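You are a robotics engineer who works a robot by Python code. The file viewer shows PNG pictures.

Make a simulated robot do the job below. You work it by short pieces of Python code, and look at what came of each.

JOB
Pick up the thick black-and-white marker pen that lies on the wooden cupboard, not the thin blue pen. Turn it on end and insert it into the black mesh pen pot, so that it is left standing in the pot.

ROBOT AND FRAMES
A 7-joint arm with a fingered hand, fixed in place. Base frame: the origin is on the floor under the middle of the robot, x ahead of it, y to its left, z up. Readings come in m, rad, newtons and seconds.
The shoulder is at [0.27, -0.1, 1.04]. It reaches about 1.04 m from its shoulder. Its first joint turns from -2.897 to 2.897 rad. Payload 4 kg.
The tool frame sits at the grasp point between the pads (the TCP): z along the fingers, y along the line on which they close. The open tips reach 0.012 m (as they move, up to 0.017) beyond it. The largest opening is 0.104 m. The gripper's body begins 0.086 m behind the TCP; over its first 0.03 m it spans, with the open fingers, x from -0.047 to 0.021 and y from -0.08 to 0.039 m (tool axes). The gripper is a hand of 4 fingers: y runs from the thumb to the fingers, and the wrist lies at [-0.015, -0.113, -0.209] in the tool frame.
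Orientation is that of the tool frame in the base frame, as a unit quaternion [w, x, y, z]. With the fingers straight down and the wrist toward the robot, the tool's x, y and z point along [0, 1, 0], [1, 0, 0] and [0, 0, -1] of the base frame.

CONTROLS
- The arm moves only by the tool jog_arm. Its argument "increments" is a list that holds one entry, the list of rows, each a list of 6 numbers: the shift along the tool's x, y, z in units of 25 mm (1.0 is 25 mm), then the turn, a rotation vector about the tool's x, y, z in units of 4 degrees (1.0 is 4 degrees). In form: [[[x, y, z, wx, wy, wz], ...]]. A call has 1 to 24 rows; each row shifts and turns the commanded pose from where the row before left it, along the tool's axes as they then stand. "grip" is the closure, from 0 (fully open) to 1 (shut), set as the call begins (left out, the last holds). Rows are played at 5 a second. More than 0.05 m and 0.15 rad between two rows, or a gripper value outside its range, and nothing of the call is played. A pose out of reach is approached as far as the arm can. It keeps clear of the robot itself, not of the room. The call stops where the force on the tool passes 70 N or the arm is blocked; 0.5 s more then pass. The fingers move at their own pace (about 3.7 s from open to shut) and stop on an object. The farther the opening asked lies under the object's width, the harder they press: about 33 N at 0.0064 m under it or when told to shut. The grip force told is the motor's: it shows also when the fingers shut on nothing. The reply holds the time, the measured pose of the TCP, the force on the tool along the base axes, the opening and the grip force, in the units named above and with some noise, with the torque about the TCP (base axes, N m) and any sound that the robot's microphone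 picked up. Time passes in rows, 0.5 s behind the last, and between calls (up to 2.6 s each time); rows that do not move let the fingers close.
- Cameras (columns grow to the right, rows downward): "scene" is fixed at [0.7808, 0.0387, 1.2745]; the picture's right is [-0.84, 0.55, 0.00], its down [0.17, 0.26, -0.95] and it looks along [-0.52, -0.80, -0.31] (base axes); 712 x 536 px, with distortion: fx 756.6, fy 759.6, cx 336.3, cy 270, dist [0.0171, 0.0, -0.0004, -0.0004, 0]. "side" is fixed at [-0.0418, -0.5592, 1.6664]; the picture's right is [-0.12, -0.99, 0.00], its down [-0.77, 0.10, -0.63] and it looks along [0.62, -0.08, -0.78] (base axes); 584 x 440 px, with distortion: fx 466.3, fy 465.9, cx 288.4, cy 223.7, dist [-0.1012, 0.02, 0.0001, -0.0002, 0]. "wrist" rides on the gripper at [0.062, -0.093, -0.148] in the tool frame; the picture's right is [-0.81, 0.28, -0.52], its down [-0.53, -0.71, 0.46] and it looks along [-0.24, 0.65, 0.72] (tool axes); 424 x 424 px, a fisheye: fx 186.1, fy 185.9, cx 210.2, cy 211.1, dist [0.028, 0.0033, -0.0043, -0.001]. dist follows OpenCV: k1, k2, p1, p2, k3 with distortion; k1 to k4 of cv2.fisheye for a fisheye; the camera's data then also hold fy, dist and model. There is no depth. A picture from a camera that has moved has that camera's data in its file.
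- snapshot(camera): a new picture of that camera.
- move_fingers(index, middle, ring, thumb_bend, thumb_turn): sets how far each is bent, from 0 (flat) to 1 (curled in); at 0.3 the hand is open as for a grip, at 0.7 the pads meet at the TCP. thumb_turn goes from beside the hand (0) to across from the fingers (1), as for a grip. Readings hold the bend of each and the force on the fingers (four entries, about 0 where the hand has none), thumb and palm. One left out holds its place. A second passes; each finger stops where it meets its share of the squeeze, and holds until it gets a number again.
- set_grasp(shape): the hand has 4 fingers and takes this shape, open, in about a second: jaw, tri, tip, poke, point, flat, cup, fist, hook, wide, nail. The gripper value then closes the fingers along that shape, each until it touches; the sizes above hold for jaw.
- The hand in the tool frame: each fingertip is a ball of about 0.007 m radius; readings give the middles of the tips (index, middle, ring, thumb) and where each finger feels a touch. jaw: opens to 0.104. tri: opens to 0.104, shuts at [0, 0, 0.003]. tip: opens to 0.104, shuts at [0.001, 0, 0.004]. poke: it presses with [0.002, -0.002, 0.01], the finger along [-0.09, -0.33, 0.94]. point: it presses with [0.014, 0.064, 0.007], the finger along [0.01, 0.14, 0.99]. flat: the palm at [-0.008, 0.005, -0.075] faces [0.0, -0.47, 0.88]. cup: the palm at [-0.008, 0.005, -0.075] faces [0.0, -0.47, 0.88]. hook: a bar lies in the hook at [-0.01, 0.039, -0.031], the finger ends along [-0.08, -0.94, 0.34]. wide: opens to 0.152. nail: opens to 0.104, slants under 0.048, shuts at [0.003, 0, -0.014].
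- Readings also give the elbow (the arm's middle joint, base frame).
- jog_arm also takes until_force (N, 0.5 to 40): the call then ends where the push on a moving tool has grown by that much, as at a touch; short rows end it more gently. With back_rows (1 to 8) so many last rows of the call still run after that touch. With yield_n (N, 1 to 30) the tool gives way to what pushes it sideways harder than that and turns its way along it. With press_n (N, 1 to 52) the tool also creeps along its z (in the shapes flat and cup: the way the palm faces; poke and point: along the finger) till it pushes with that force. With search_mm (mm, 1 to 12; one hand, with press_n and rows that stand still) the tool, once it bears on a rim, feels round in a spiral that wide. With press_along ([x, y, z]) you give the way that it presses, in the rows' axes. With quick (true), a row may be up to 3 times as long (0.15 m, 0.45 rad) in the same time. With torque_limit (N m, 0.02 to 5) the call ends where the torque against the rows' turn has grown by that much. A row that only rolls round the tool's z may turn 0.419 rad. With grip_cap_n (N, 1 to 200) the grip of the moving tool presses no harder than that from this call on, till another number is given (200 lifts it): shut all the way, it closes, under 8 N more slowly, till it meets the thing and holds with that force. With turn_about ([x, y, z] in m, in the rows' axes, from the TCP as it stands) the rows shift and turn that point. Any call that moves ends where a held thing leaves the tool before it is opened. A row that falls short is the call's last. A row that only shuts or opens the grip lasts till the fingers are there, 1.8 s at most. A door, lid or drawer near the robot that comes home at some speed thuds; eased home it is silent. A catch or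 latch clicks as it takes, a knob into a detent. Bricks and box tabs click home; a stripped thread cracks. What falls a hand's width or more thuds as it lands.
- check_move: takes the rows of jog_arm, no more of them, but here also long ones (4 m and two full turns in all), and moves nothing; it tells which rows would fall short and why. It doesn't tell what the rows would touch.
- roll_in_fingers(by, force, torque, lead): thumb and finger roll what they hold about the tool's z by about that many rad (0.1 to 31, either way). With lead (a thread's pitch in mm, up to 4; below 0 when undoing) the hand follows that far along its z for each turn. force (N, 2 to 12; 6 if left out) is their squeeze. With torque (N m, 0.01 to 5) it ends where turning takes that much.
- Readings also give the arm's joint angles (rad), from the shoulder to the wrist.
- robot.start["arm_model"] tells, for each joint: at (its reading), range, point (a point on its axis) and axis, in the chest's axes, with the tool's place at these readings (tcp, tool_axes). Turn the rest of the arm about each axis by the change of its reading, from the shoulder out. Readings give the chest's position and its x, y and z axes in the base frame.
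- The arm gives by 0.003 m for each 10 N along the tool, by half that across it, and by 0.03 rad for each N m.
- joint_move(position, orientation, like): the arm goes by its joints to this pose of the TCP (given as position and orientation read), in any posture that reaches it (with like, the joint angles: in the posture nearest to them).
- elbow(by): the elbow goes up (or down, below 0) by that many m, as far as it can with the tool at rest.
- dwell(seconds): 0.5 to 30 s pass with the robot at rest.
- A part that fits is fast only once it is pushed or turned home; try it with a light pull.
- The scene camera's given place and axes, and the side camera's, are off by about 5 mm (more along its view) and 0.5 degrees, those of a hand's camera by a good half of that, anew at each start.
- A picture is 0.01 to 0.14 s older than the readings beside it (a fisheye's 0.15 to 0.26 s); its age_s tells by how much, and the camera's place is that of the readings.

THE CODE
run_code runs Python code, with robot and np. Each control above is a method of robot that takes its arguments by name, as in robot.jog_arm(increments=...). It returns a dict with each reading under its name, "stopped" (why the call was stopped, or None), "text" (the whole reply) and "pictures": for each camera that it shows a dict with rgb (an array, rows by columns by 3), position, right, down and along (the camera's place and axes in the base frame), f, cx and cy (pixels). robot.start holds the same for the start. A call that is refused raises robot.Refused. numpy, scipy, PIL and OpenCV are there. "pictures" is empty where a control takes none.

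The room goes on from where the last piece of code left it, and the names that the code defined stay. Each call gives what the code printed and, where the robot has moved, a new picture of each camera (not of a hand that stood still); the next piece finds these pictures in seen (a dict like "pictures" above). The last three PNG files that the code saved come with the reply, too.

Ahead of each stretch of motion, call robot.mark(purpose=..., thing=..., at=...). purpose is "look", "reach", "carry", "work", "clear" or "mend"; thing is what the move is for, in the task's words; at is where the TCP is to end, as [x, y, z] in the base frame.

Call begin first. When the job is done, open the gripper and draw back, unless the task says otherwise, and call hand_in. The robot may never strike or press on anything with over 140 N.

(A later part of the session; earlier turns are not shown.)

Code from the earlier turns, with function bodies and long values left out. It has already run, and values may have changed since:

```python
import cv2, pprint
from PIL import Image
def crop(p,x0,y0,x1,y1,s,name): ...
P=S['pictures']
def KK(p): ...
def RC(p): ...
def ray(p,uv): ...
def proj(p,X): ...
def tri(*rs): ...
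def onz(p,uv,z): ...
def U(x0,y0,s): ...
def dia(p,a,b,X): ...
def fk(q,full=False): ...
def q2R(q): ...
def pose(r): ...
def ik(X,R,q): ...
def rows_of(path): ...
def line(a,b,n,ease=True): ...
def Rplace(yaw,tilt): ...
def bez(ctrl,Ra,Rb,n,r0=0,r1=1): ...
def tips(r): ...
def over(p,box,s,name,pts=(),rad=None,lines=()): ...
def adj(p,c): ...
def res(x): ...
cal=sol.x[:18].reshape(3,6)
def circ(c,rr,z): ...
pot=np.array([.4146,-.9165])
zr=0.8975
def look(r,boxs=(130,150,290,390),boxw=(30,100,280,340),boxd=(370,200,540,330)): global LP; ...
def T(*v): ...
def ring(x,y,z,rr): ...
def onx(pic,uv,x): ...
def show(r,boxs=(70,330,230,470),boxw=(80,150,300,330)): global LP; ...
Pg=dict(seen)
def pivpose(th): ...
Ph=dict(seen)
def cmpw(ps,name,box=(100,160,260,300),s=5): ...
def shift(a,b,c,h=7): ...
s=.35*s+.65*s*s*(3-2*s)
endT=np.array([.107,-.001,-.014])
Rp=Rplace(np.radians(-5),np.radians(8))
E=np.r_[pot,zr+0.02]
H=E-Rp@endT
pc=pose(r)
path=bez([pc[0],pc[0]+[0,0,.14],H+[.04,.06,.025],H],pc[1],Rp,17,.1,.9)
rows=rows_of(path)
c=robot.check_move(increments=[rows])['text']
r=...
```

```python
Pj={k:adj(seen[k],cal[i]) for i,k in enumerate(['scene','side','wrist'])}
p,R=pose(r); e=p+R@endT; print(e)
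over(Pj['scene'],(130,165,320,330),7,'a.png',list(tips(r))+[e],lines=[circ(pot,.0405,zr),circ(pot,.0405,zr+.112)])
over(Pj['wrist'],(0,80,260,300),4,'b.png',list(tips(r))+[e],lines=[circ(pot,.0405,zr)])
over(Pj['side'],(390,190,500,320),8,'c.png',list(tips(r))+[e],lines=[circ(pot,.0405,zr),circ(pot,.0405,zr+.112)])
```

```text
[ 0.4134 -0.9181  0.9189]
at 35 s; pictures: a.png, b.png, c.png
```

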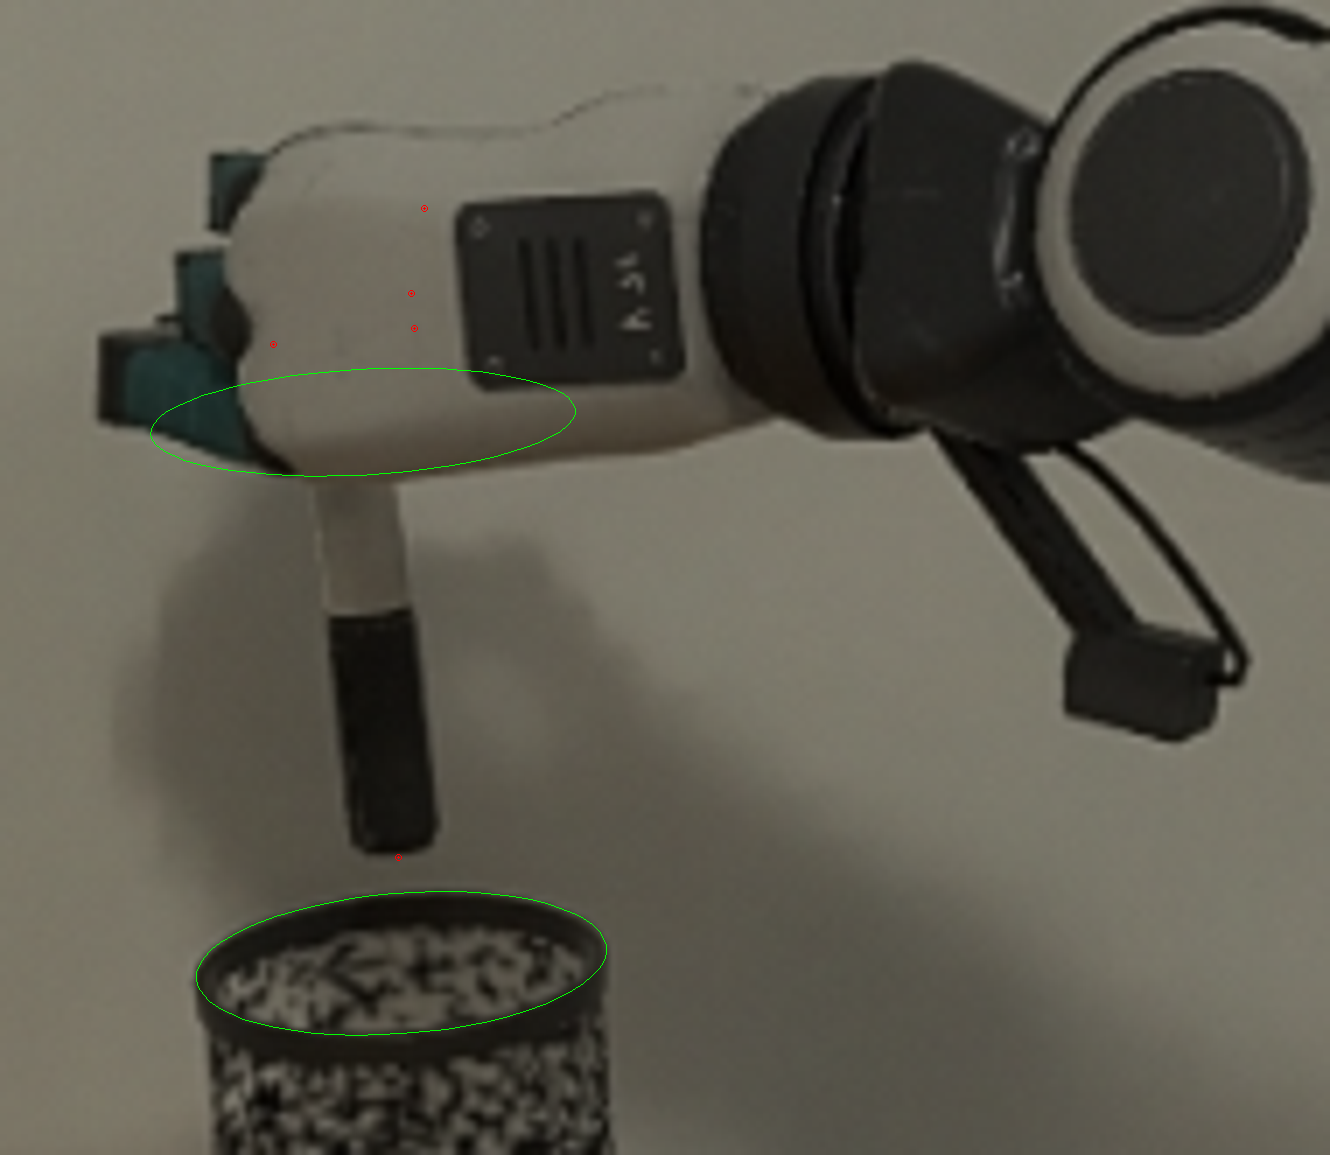

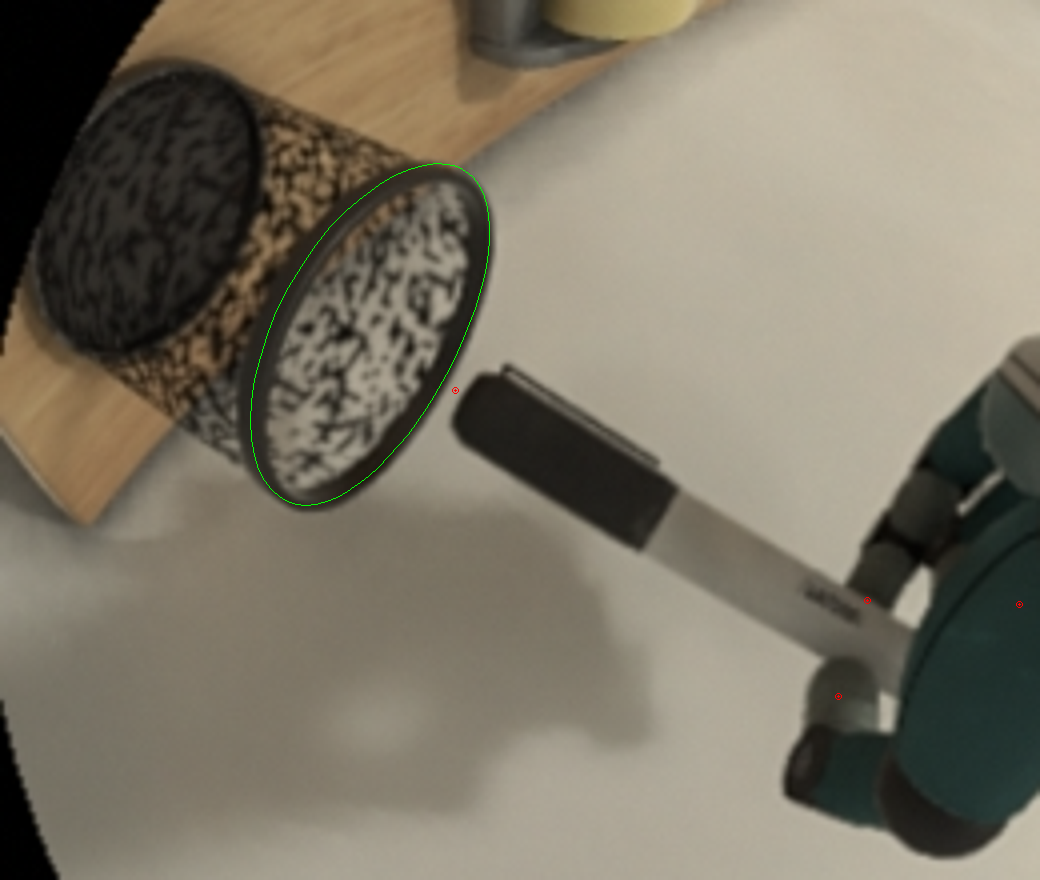

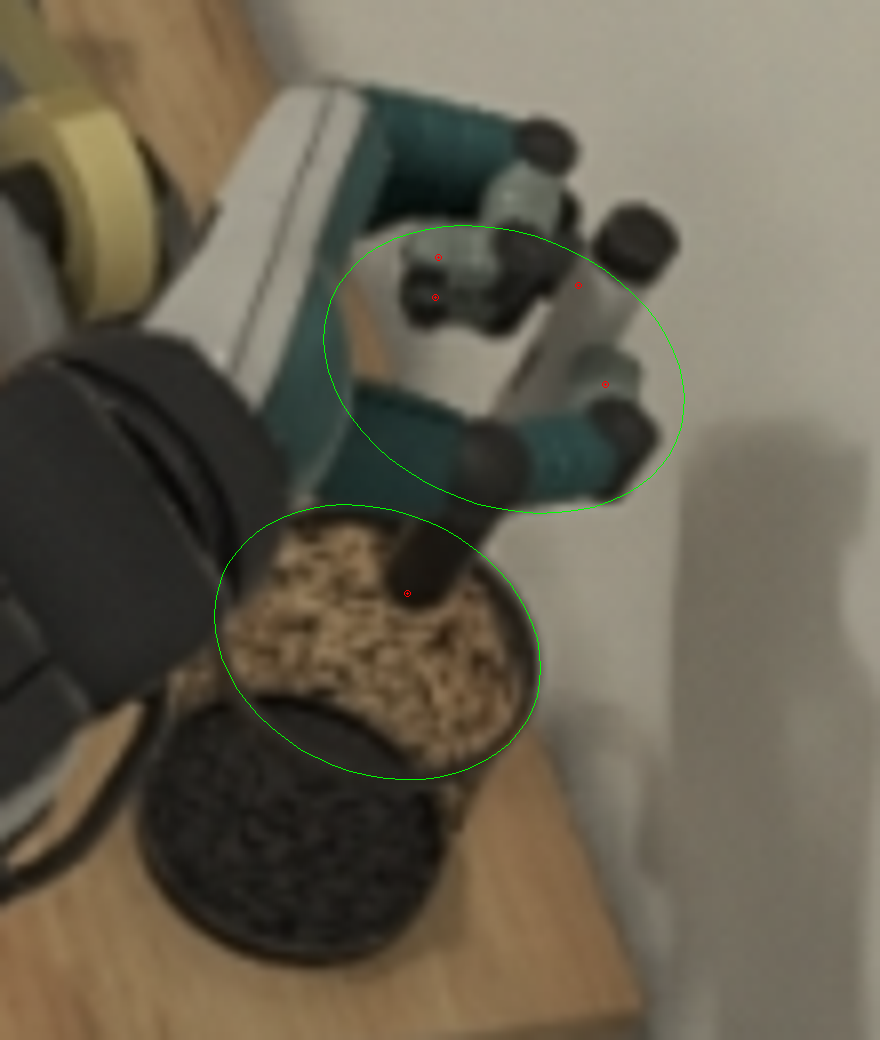

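```python
Rq=Rplace(np.radians(-5),np.radians(10))
E=np.r_[pot+[0,-.003],0.8055]; F=E-Rq@endT
pc=pose(r)
rows=rows_of(line(pc,(F+[0,0,.011],Rq),9))
robot.mark(purpose='carry',thing='black-and-white marker pen',at=F.tolist())
r=robot.jog_arm(increments=[rows]); print(r['text'])
if not r['stopped']:
    pc=pose(r)
    r=robot.jog_arm(increments=[rows_of(line(pc,(np.r_[pc[0][:2],F[2]],pc[1]),7,ease=False))],until_force=2); print(r['text'])
p,R=pose(r); print(F,p+R@endT)
look(r,(120,240,320,390),(20,90,280,320))
```

```text
t: 37.3
position: [0.4143, -0.9522, 0.9195]
orientation: [0.434, 0.565, 0.516, -0.476]
ft_force: [0.0, 0.0, -0.3]
moment: [0.02, 0.0, 0.0]
width: 0.0112
grip_force: 4.7
shape: nail
bend: [0.74, 1.0, 1.0, 0.5, 1.0]
finger forces: [5.3, 0.0, 0.0, 0.0, 5.3, 0.0]
fingertips: [[0.0025, 0.0125, -0.0133], [-0.0089, -0.0028, -0.057], [-0.0251, -0.005, -0.0639], [0.0025, -0.0154, -0.015]]
touch: [[0.0036, 0.0083, -0.0143], -, -, [0.0028, -0.009, -0.0149]]
joint angles: [-1.084, -1.253, -2.169, 1.497, -0.606, -0.456, -1.934]
elbow: [0.1065, -0.4784, 1.1504]
joints allow a turn about the tool's z of: [5.76, -0.698]
chest position: [0.2709, -0.003, 1.0391]
chest axes: [[1.0, 0.0, -0.0011], [0.0, 1.0, 0.0027], [0.0011, -0.0027, 1.0]]
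t: 39.0
position: [0.4142, -0.9504, 0.9083]
orientation: [0.434, 0.565, 0.516, -0.476]
ft_force: [-0.8, -0.8, -1.1]
moment: [0.0, 0.01, 0.01]
width: 0.0112
grip_force: 4.5
shape: nail
bend: [0.74, 1.0, 1.0, 0.5, 1.0]
finger forces: [5.3, 0.0, 0.0, 0.1, 5.4, 0.0]
fingertips: [[0.0025, 0.0125, -0.0133], [-0.0089, -0.0028, -0.057], [-0.0251, -0.005, -0.0639], [0.0025, -0.0154, -0.015]]
touch: [[0.0032, 0.0084, -0.0138], -, -, [0.0036, -0.0086, -0.0147]]
joint angles: [-1.086, -1.272, -2.175, 1.496, -0.618, -0.468, -1.937]
elbow: [0.1065, -0.4817, 1.1431]
joints allow a turn about the tool's z of: [5.76, -0.698]
chest position: [0.2709, -0.003, 1.0391]
chest axes: [[1.0, 0.0, -0.0011], [0.0, 1.0, 0.0027], [0.0011, -0.0027, 1.0]]
[ 0.4128 -0.9518  0.9084] [ 0.416  -0.9184  0.8053]
at 39 s; pictures: scene, wrist, side, a.png, b.png, c.png
```

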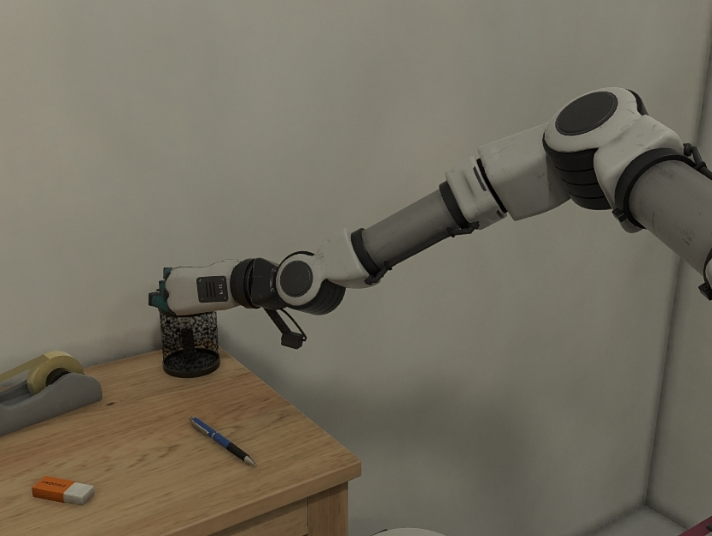

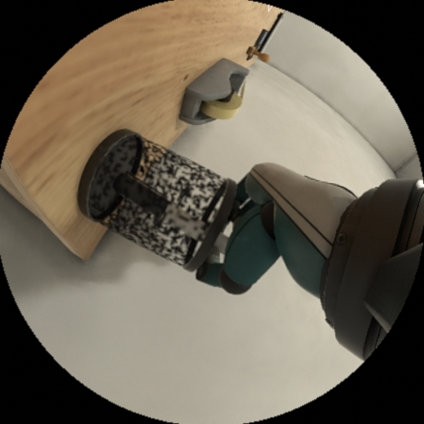

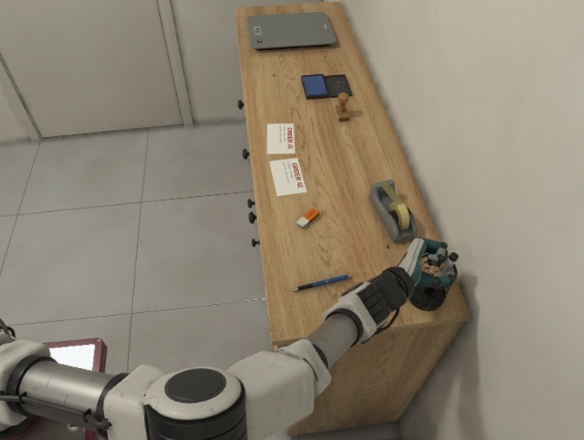

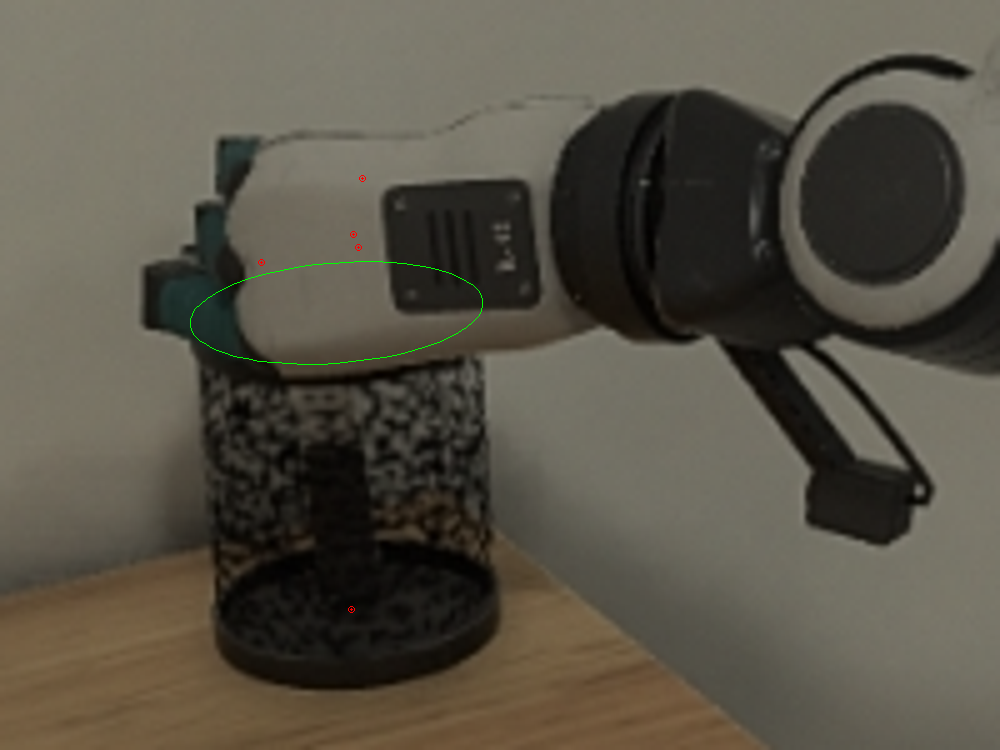

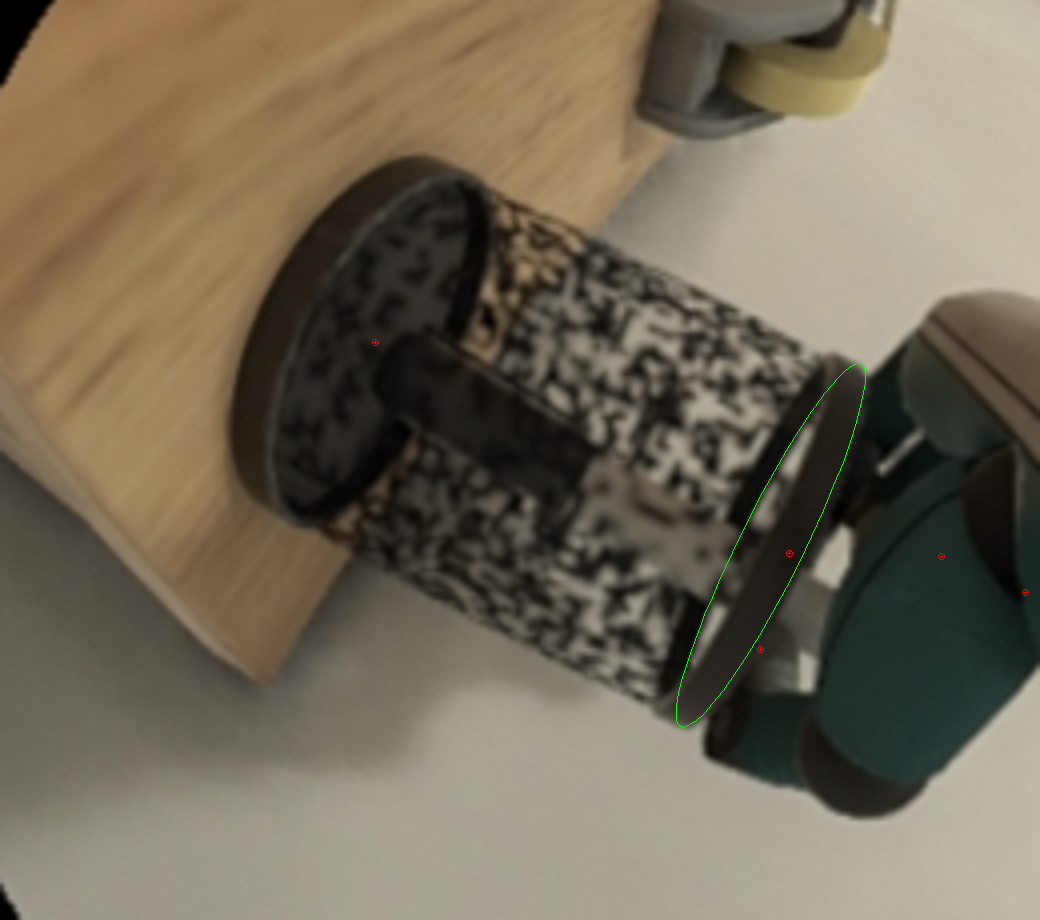

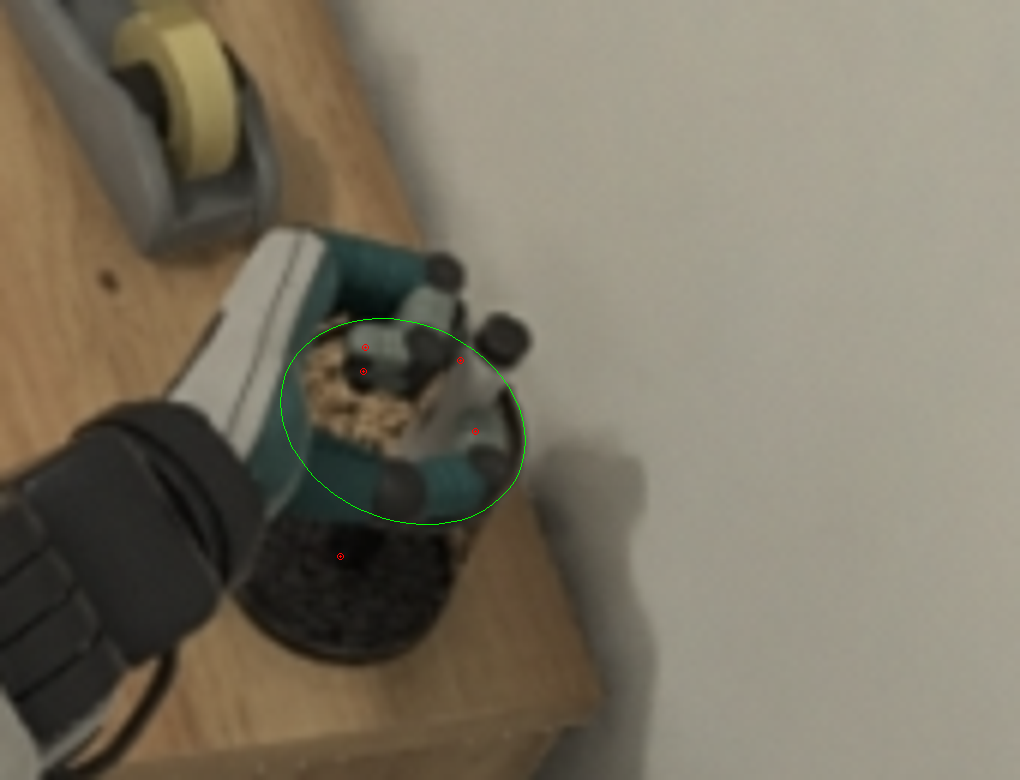

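```python
robot.mark(purpose='clear',thing='black-and-white marker pen',at=list(map(float,r['position'])))
r=robot.jog_arm(increments=[[[0]*6]*2],grip=0.66); print(r['text'])
look(r,(120,240,320,390),(20,90,280,320))
```

```text
t: 40.4
position: [0.4142, -0.9504, 0.9085]
orientation: [0.434, 0.565, 0.516, -0.476]
ft_force: [0.6, -0.1, 0.6]
mean force: [0.24, -0.11, -0.1]
moment: [0.01, 0.0, -0.03]
width: 0.0356
grip_force: 0.0
shape: nail
bend: [0.67, 0.93, 0.95, 0.46, 1.0]
finger forces: [0.0, 0.0, 0.0, 0.0, 0.0, 0.0]
fingertips: [[0.0011, 0.0253, -0.0142], [-0.009, -0.004, -0.048], [-0.0245, -0.0069, -0.0555], [0.0021, -0.0263, -0.0143]]
joint angles: [-1.086, -1.271, -2.175, 1.496, -0.618, -0.468, -1.937]
elbow: [0.1065, -0.4817, 1.1431]
joints allow a turn about the tool's z of: [5.76, -0.698]
chest position: [0.2709, -0.003, 1.0391]
chest axes: [[1.0, 0.0, -0.0011], [0.0, 1.0, 0.0027], [0.0011, -0.0027, 1.0]]
at 40 s; pictures: scene, wrist, side, a.png, b.png, c.png
```

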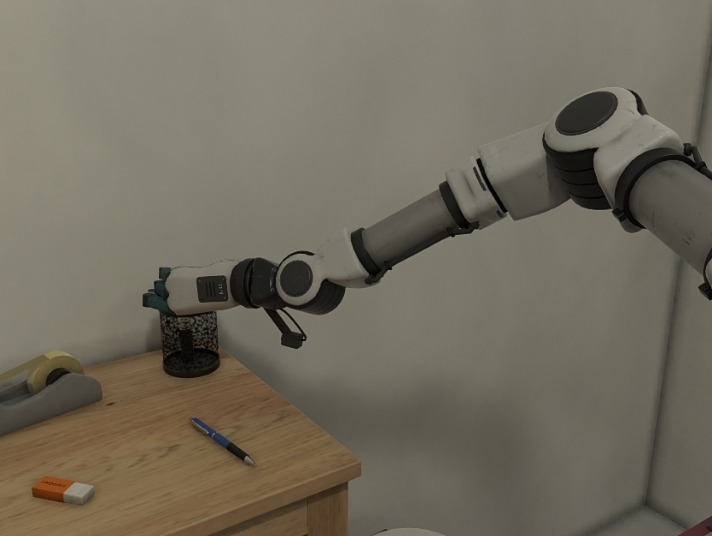

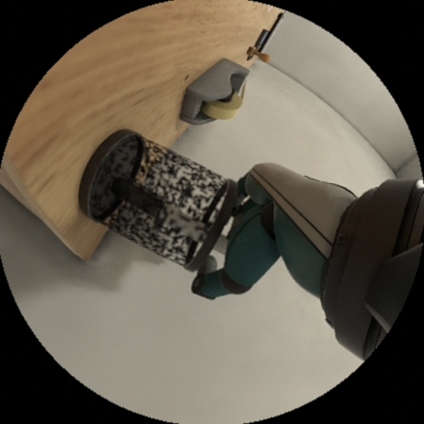

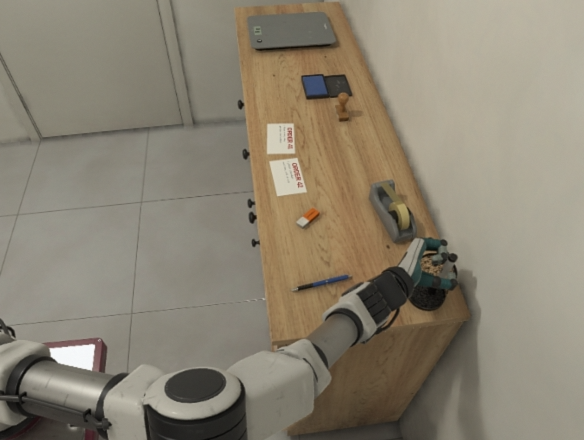

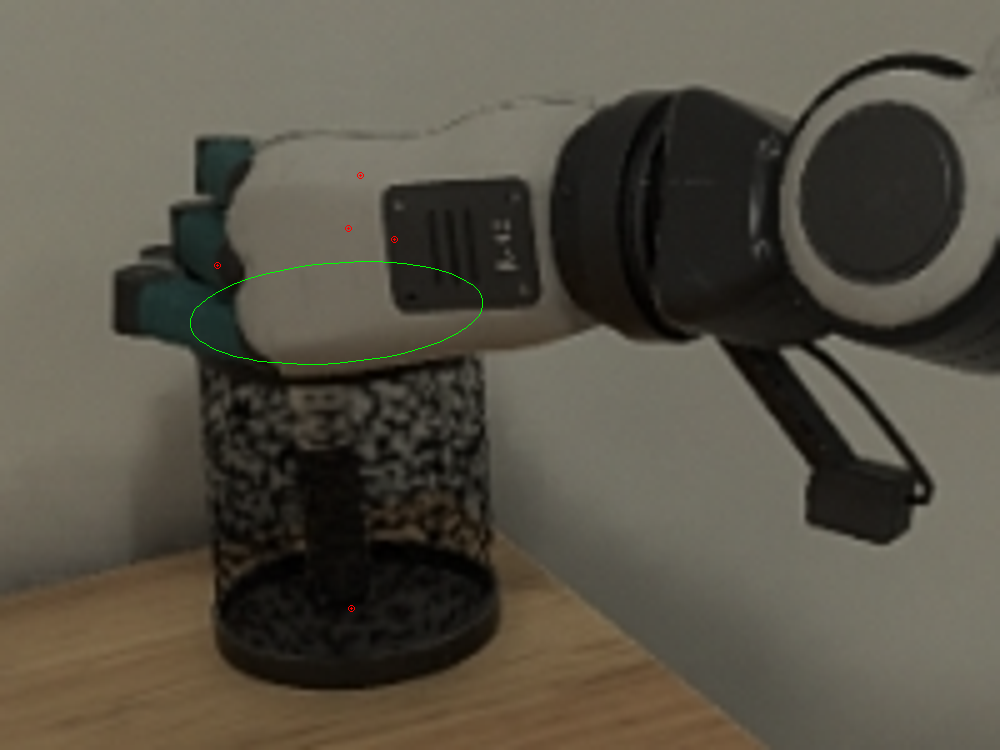

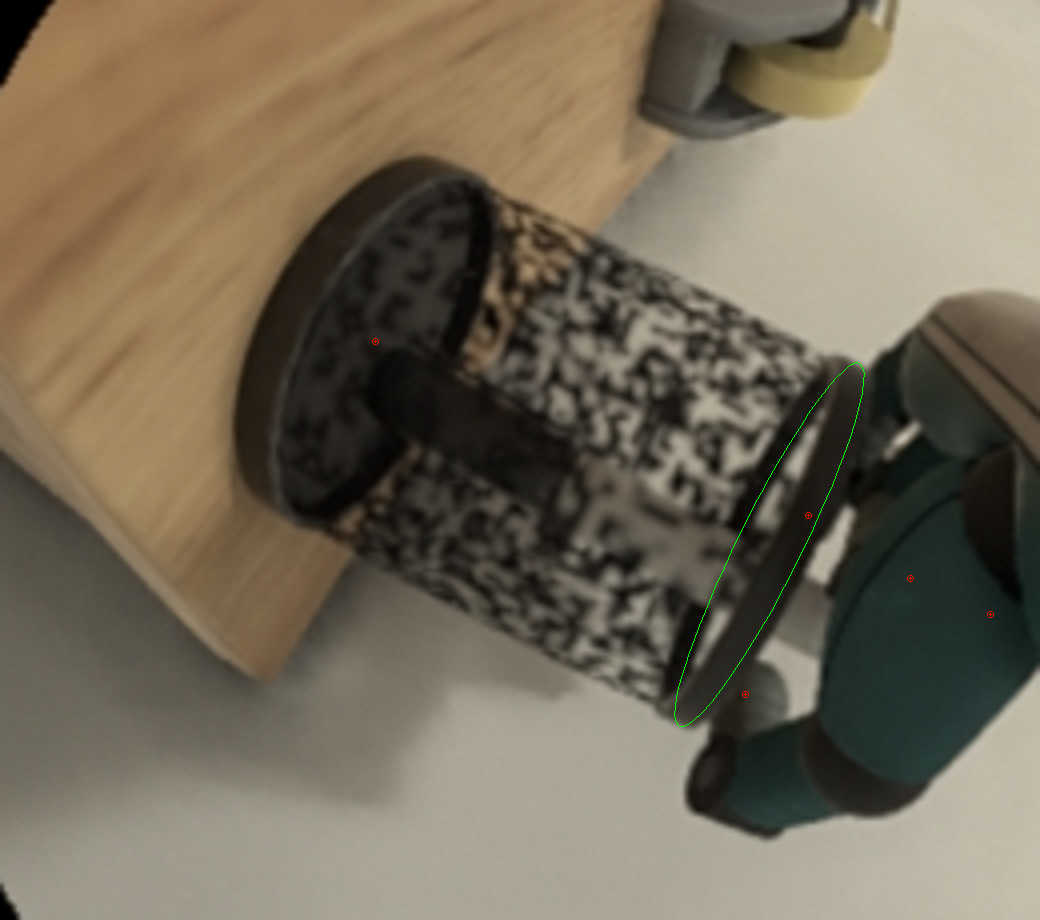

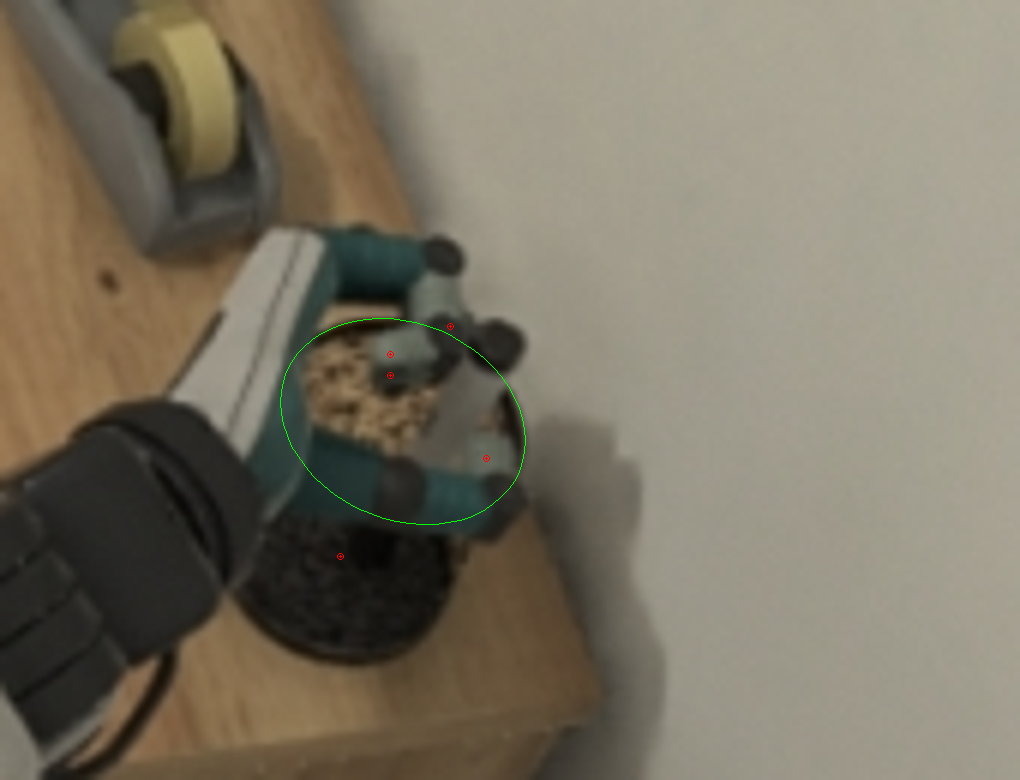

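```python
pc=pose(r)
Z=pc[0]+[0.01,0.15,0.13]
rows=rows_of(line(pc,(Z,pc[1]),12))
c=robot.check_move(increments=[rows])['text']; print(c)
robot.mark(purpose='clear',thing='black mesh pen pot',at=Z.tolist())
r=robot.jog_arm(increments=[rows],grip=0.0); print(r['text'])
look(r,(120,240,320,390),(20,90,280,320))
```

```text
every row is in reach
fingertips at the last pose, as now bent (base frame): [[0.449, -0.79, 1.039], [0.423, -0.756, 1.056], [0.421, -0.751, 1.073], [0.399, -0.785, 1.039]]
t: 43.1
position: [0.4229, -0.8004, 1.0404]
orientation: [0.433, 0.565, 0.516, -0.476]
ft_force: [0.6, 0.9, 0.6]
moment: [-0.02, 0.01, -0.03]
width: 0.0991
grip_force: 0.2
shape: nail
bend: [0.3, 0.93, 0.95, 0.33, 0.97]
finger forces: [0.0, 0.0, 0.0, 0.0, 0.0, 0.1]
fingertips: [[0.0002, 0.0585, 0.002], [-0.0095, -0.0045, -0.0474], [-0.0245, -0.0069, -0.0555], [-0.0004, -0.0591, 0.0024]]
joint angles: [-0.915, -0.829, -2.096, 2.026, -0.305, -0.642, -1.969]
elbow: [0.0994, -0.3789, 1.3097]
joints allow a turn about the tool's z of: [2.094, -0.698]
chest position: [0.2706, -0.0013, 1.0385]
chest axes: [[1.0, 0.0, -0.0011], [0.0, 1.0, 0.0021], [0.0011, -0.0021, 1.0]]
at 43 s; pictures: scene, wrist, side, a.png, b.png, c.png
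```

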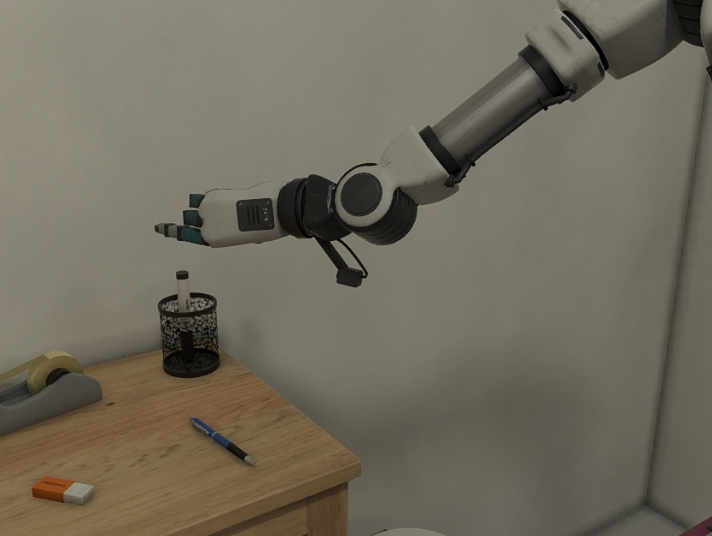

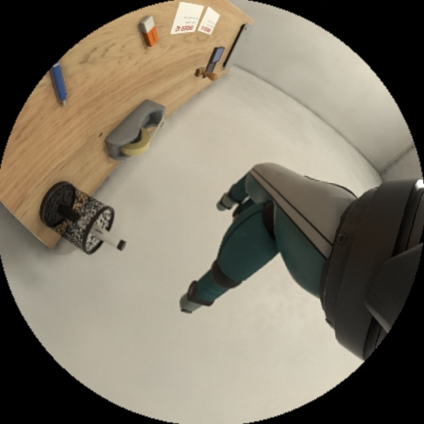

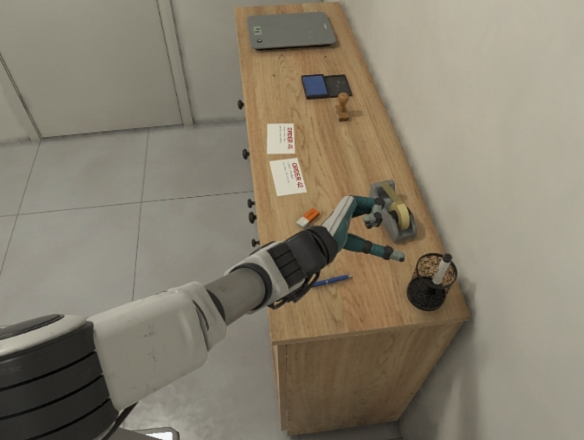

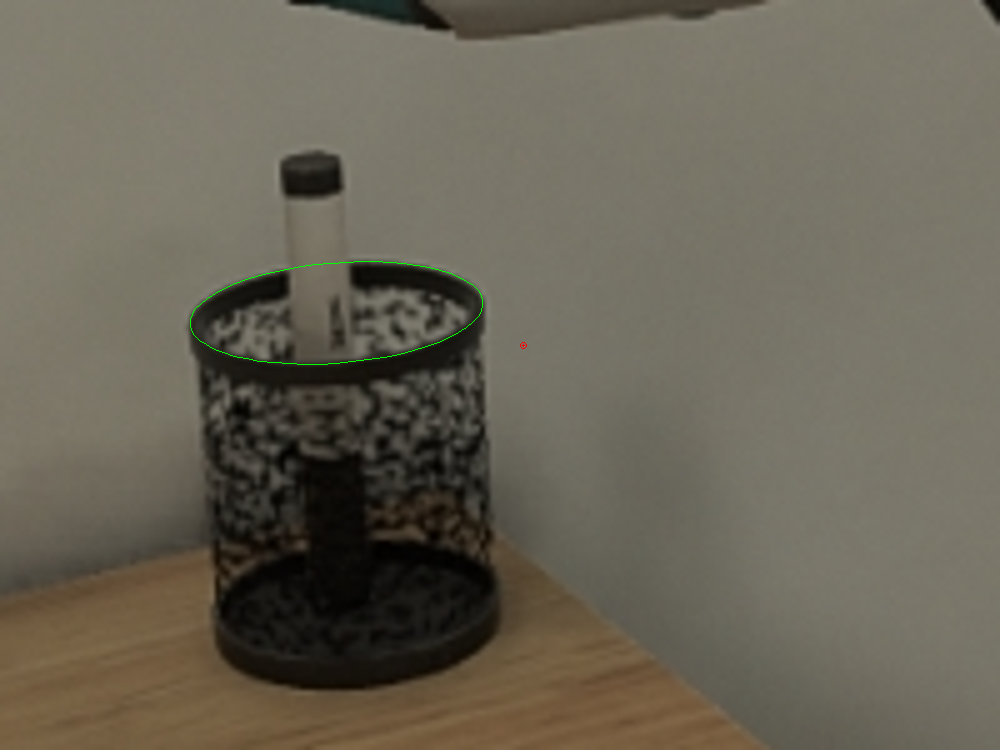

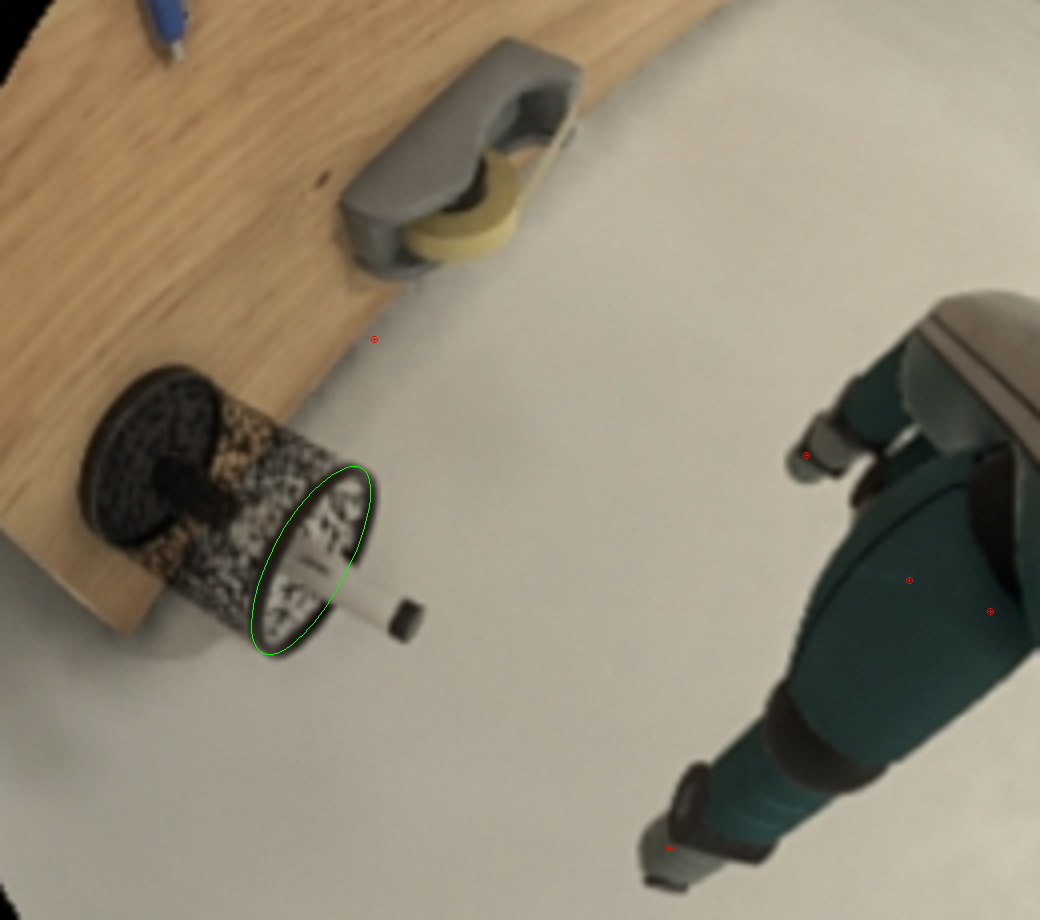

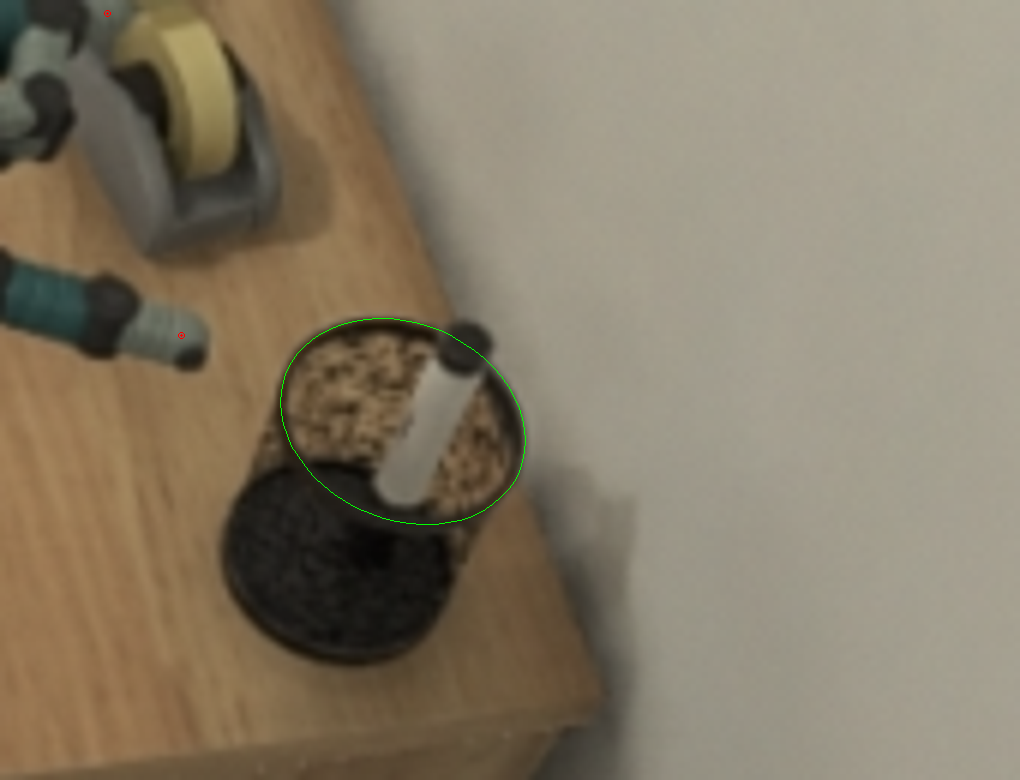

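```python
top=tri(ray(LP['scene'],U(120,240,5)(311,163)),ray(LP['side'],U(370,200,6)(466,341)))[0]
bot=tri(ray(LP['scene'],U(120,240,5)(341,603)),ray(LP['side'],U(370,200,6)(370,550)))[0]
d=top-bot; print(top,bot,np.degrees(np.arccos(d[2]/np.linalg.norm(d))))
ims=[LP['side']['rgb']]+[robot.snapshot(camera='side')['pictures']['side']['rgb'] for i in range(3)]
Image.fromarray(np.hstack([cv2.resize(i[240:320,400:470],None,fx=5,fy=5,interpolation=cv2.INTER_CUBIC) for i in ims])).save('a.png')
sc=robot.snapshot(camera='scene')['pictures']['scene']['rgb']
Image.fromarray(cv2.resize(np.hstack([P['scene']['rgb'][250:,:380],sc[250:,:380]]),None,fx=2,fy=2)).save('b.png')
```

```text
[ 0.4156 -0.9269  0.9388] [ 0.4163 -0.929   0.8041] 0.9704152286826645
at 43 s; pictures: a.png, b.png
```

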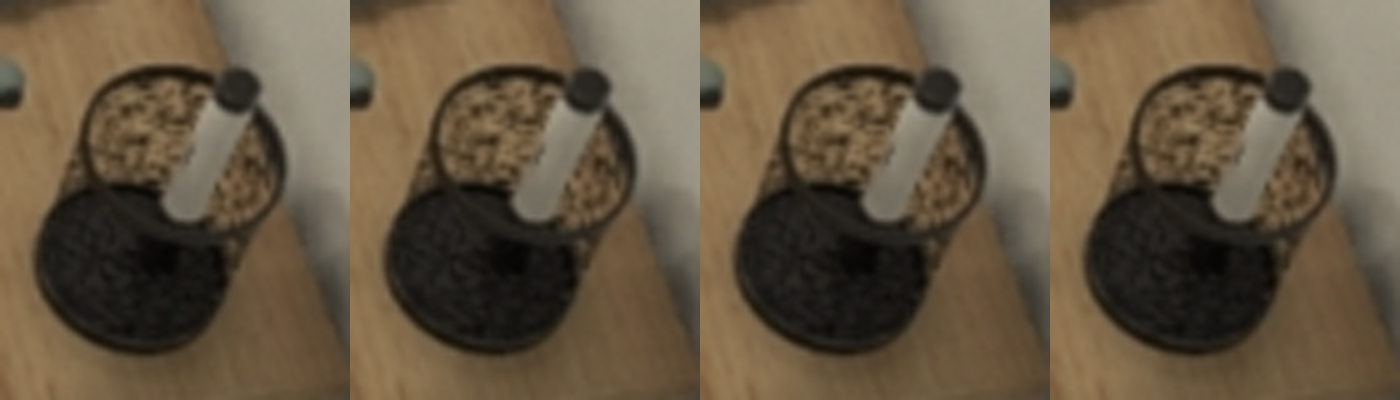

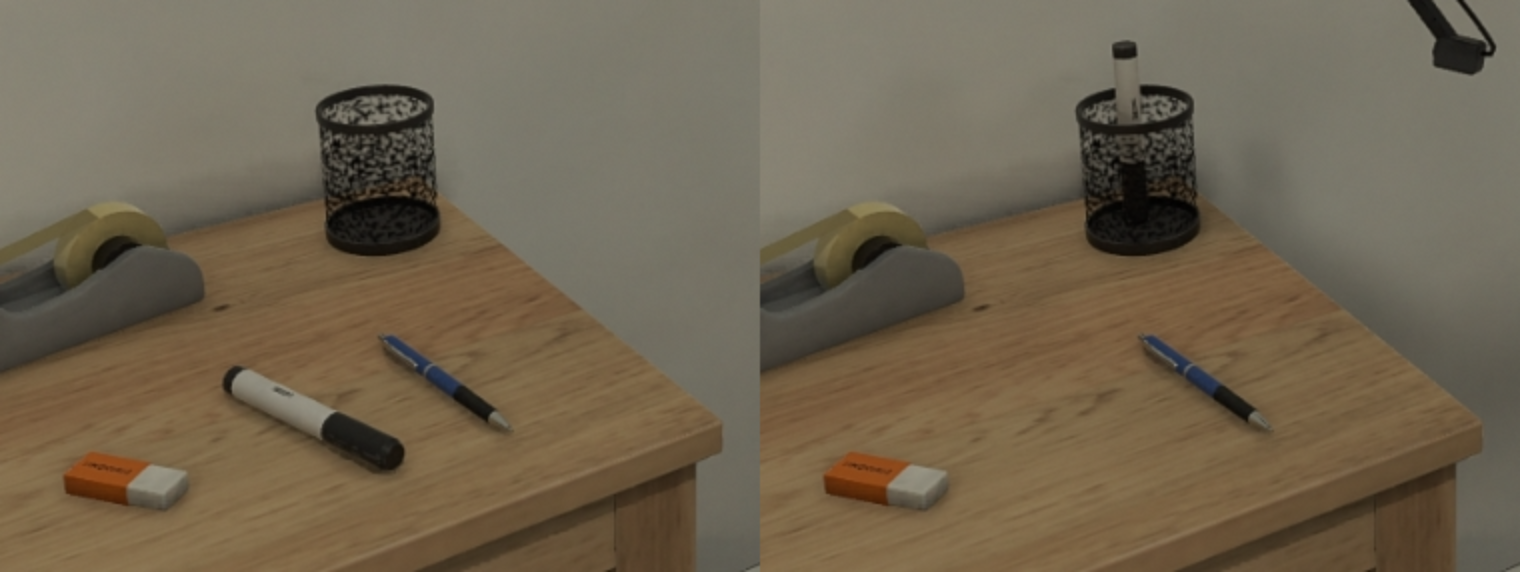

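Request:
hand_in()

```text
Handed in.
```

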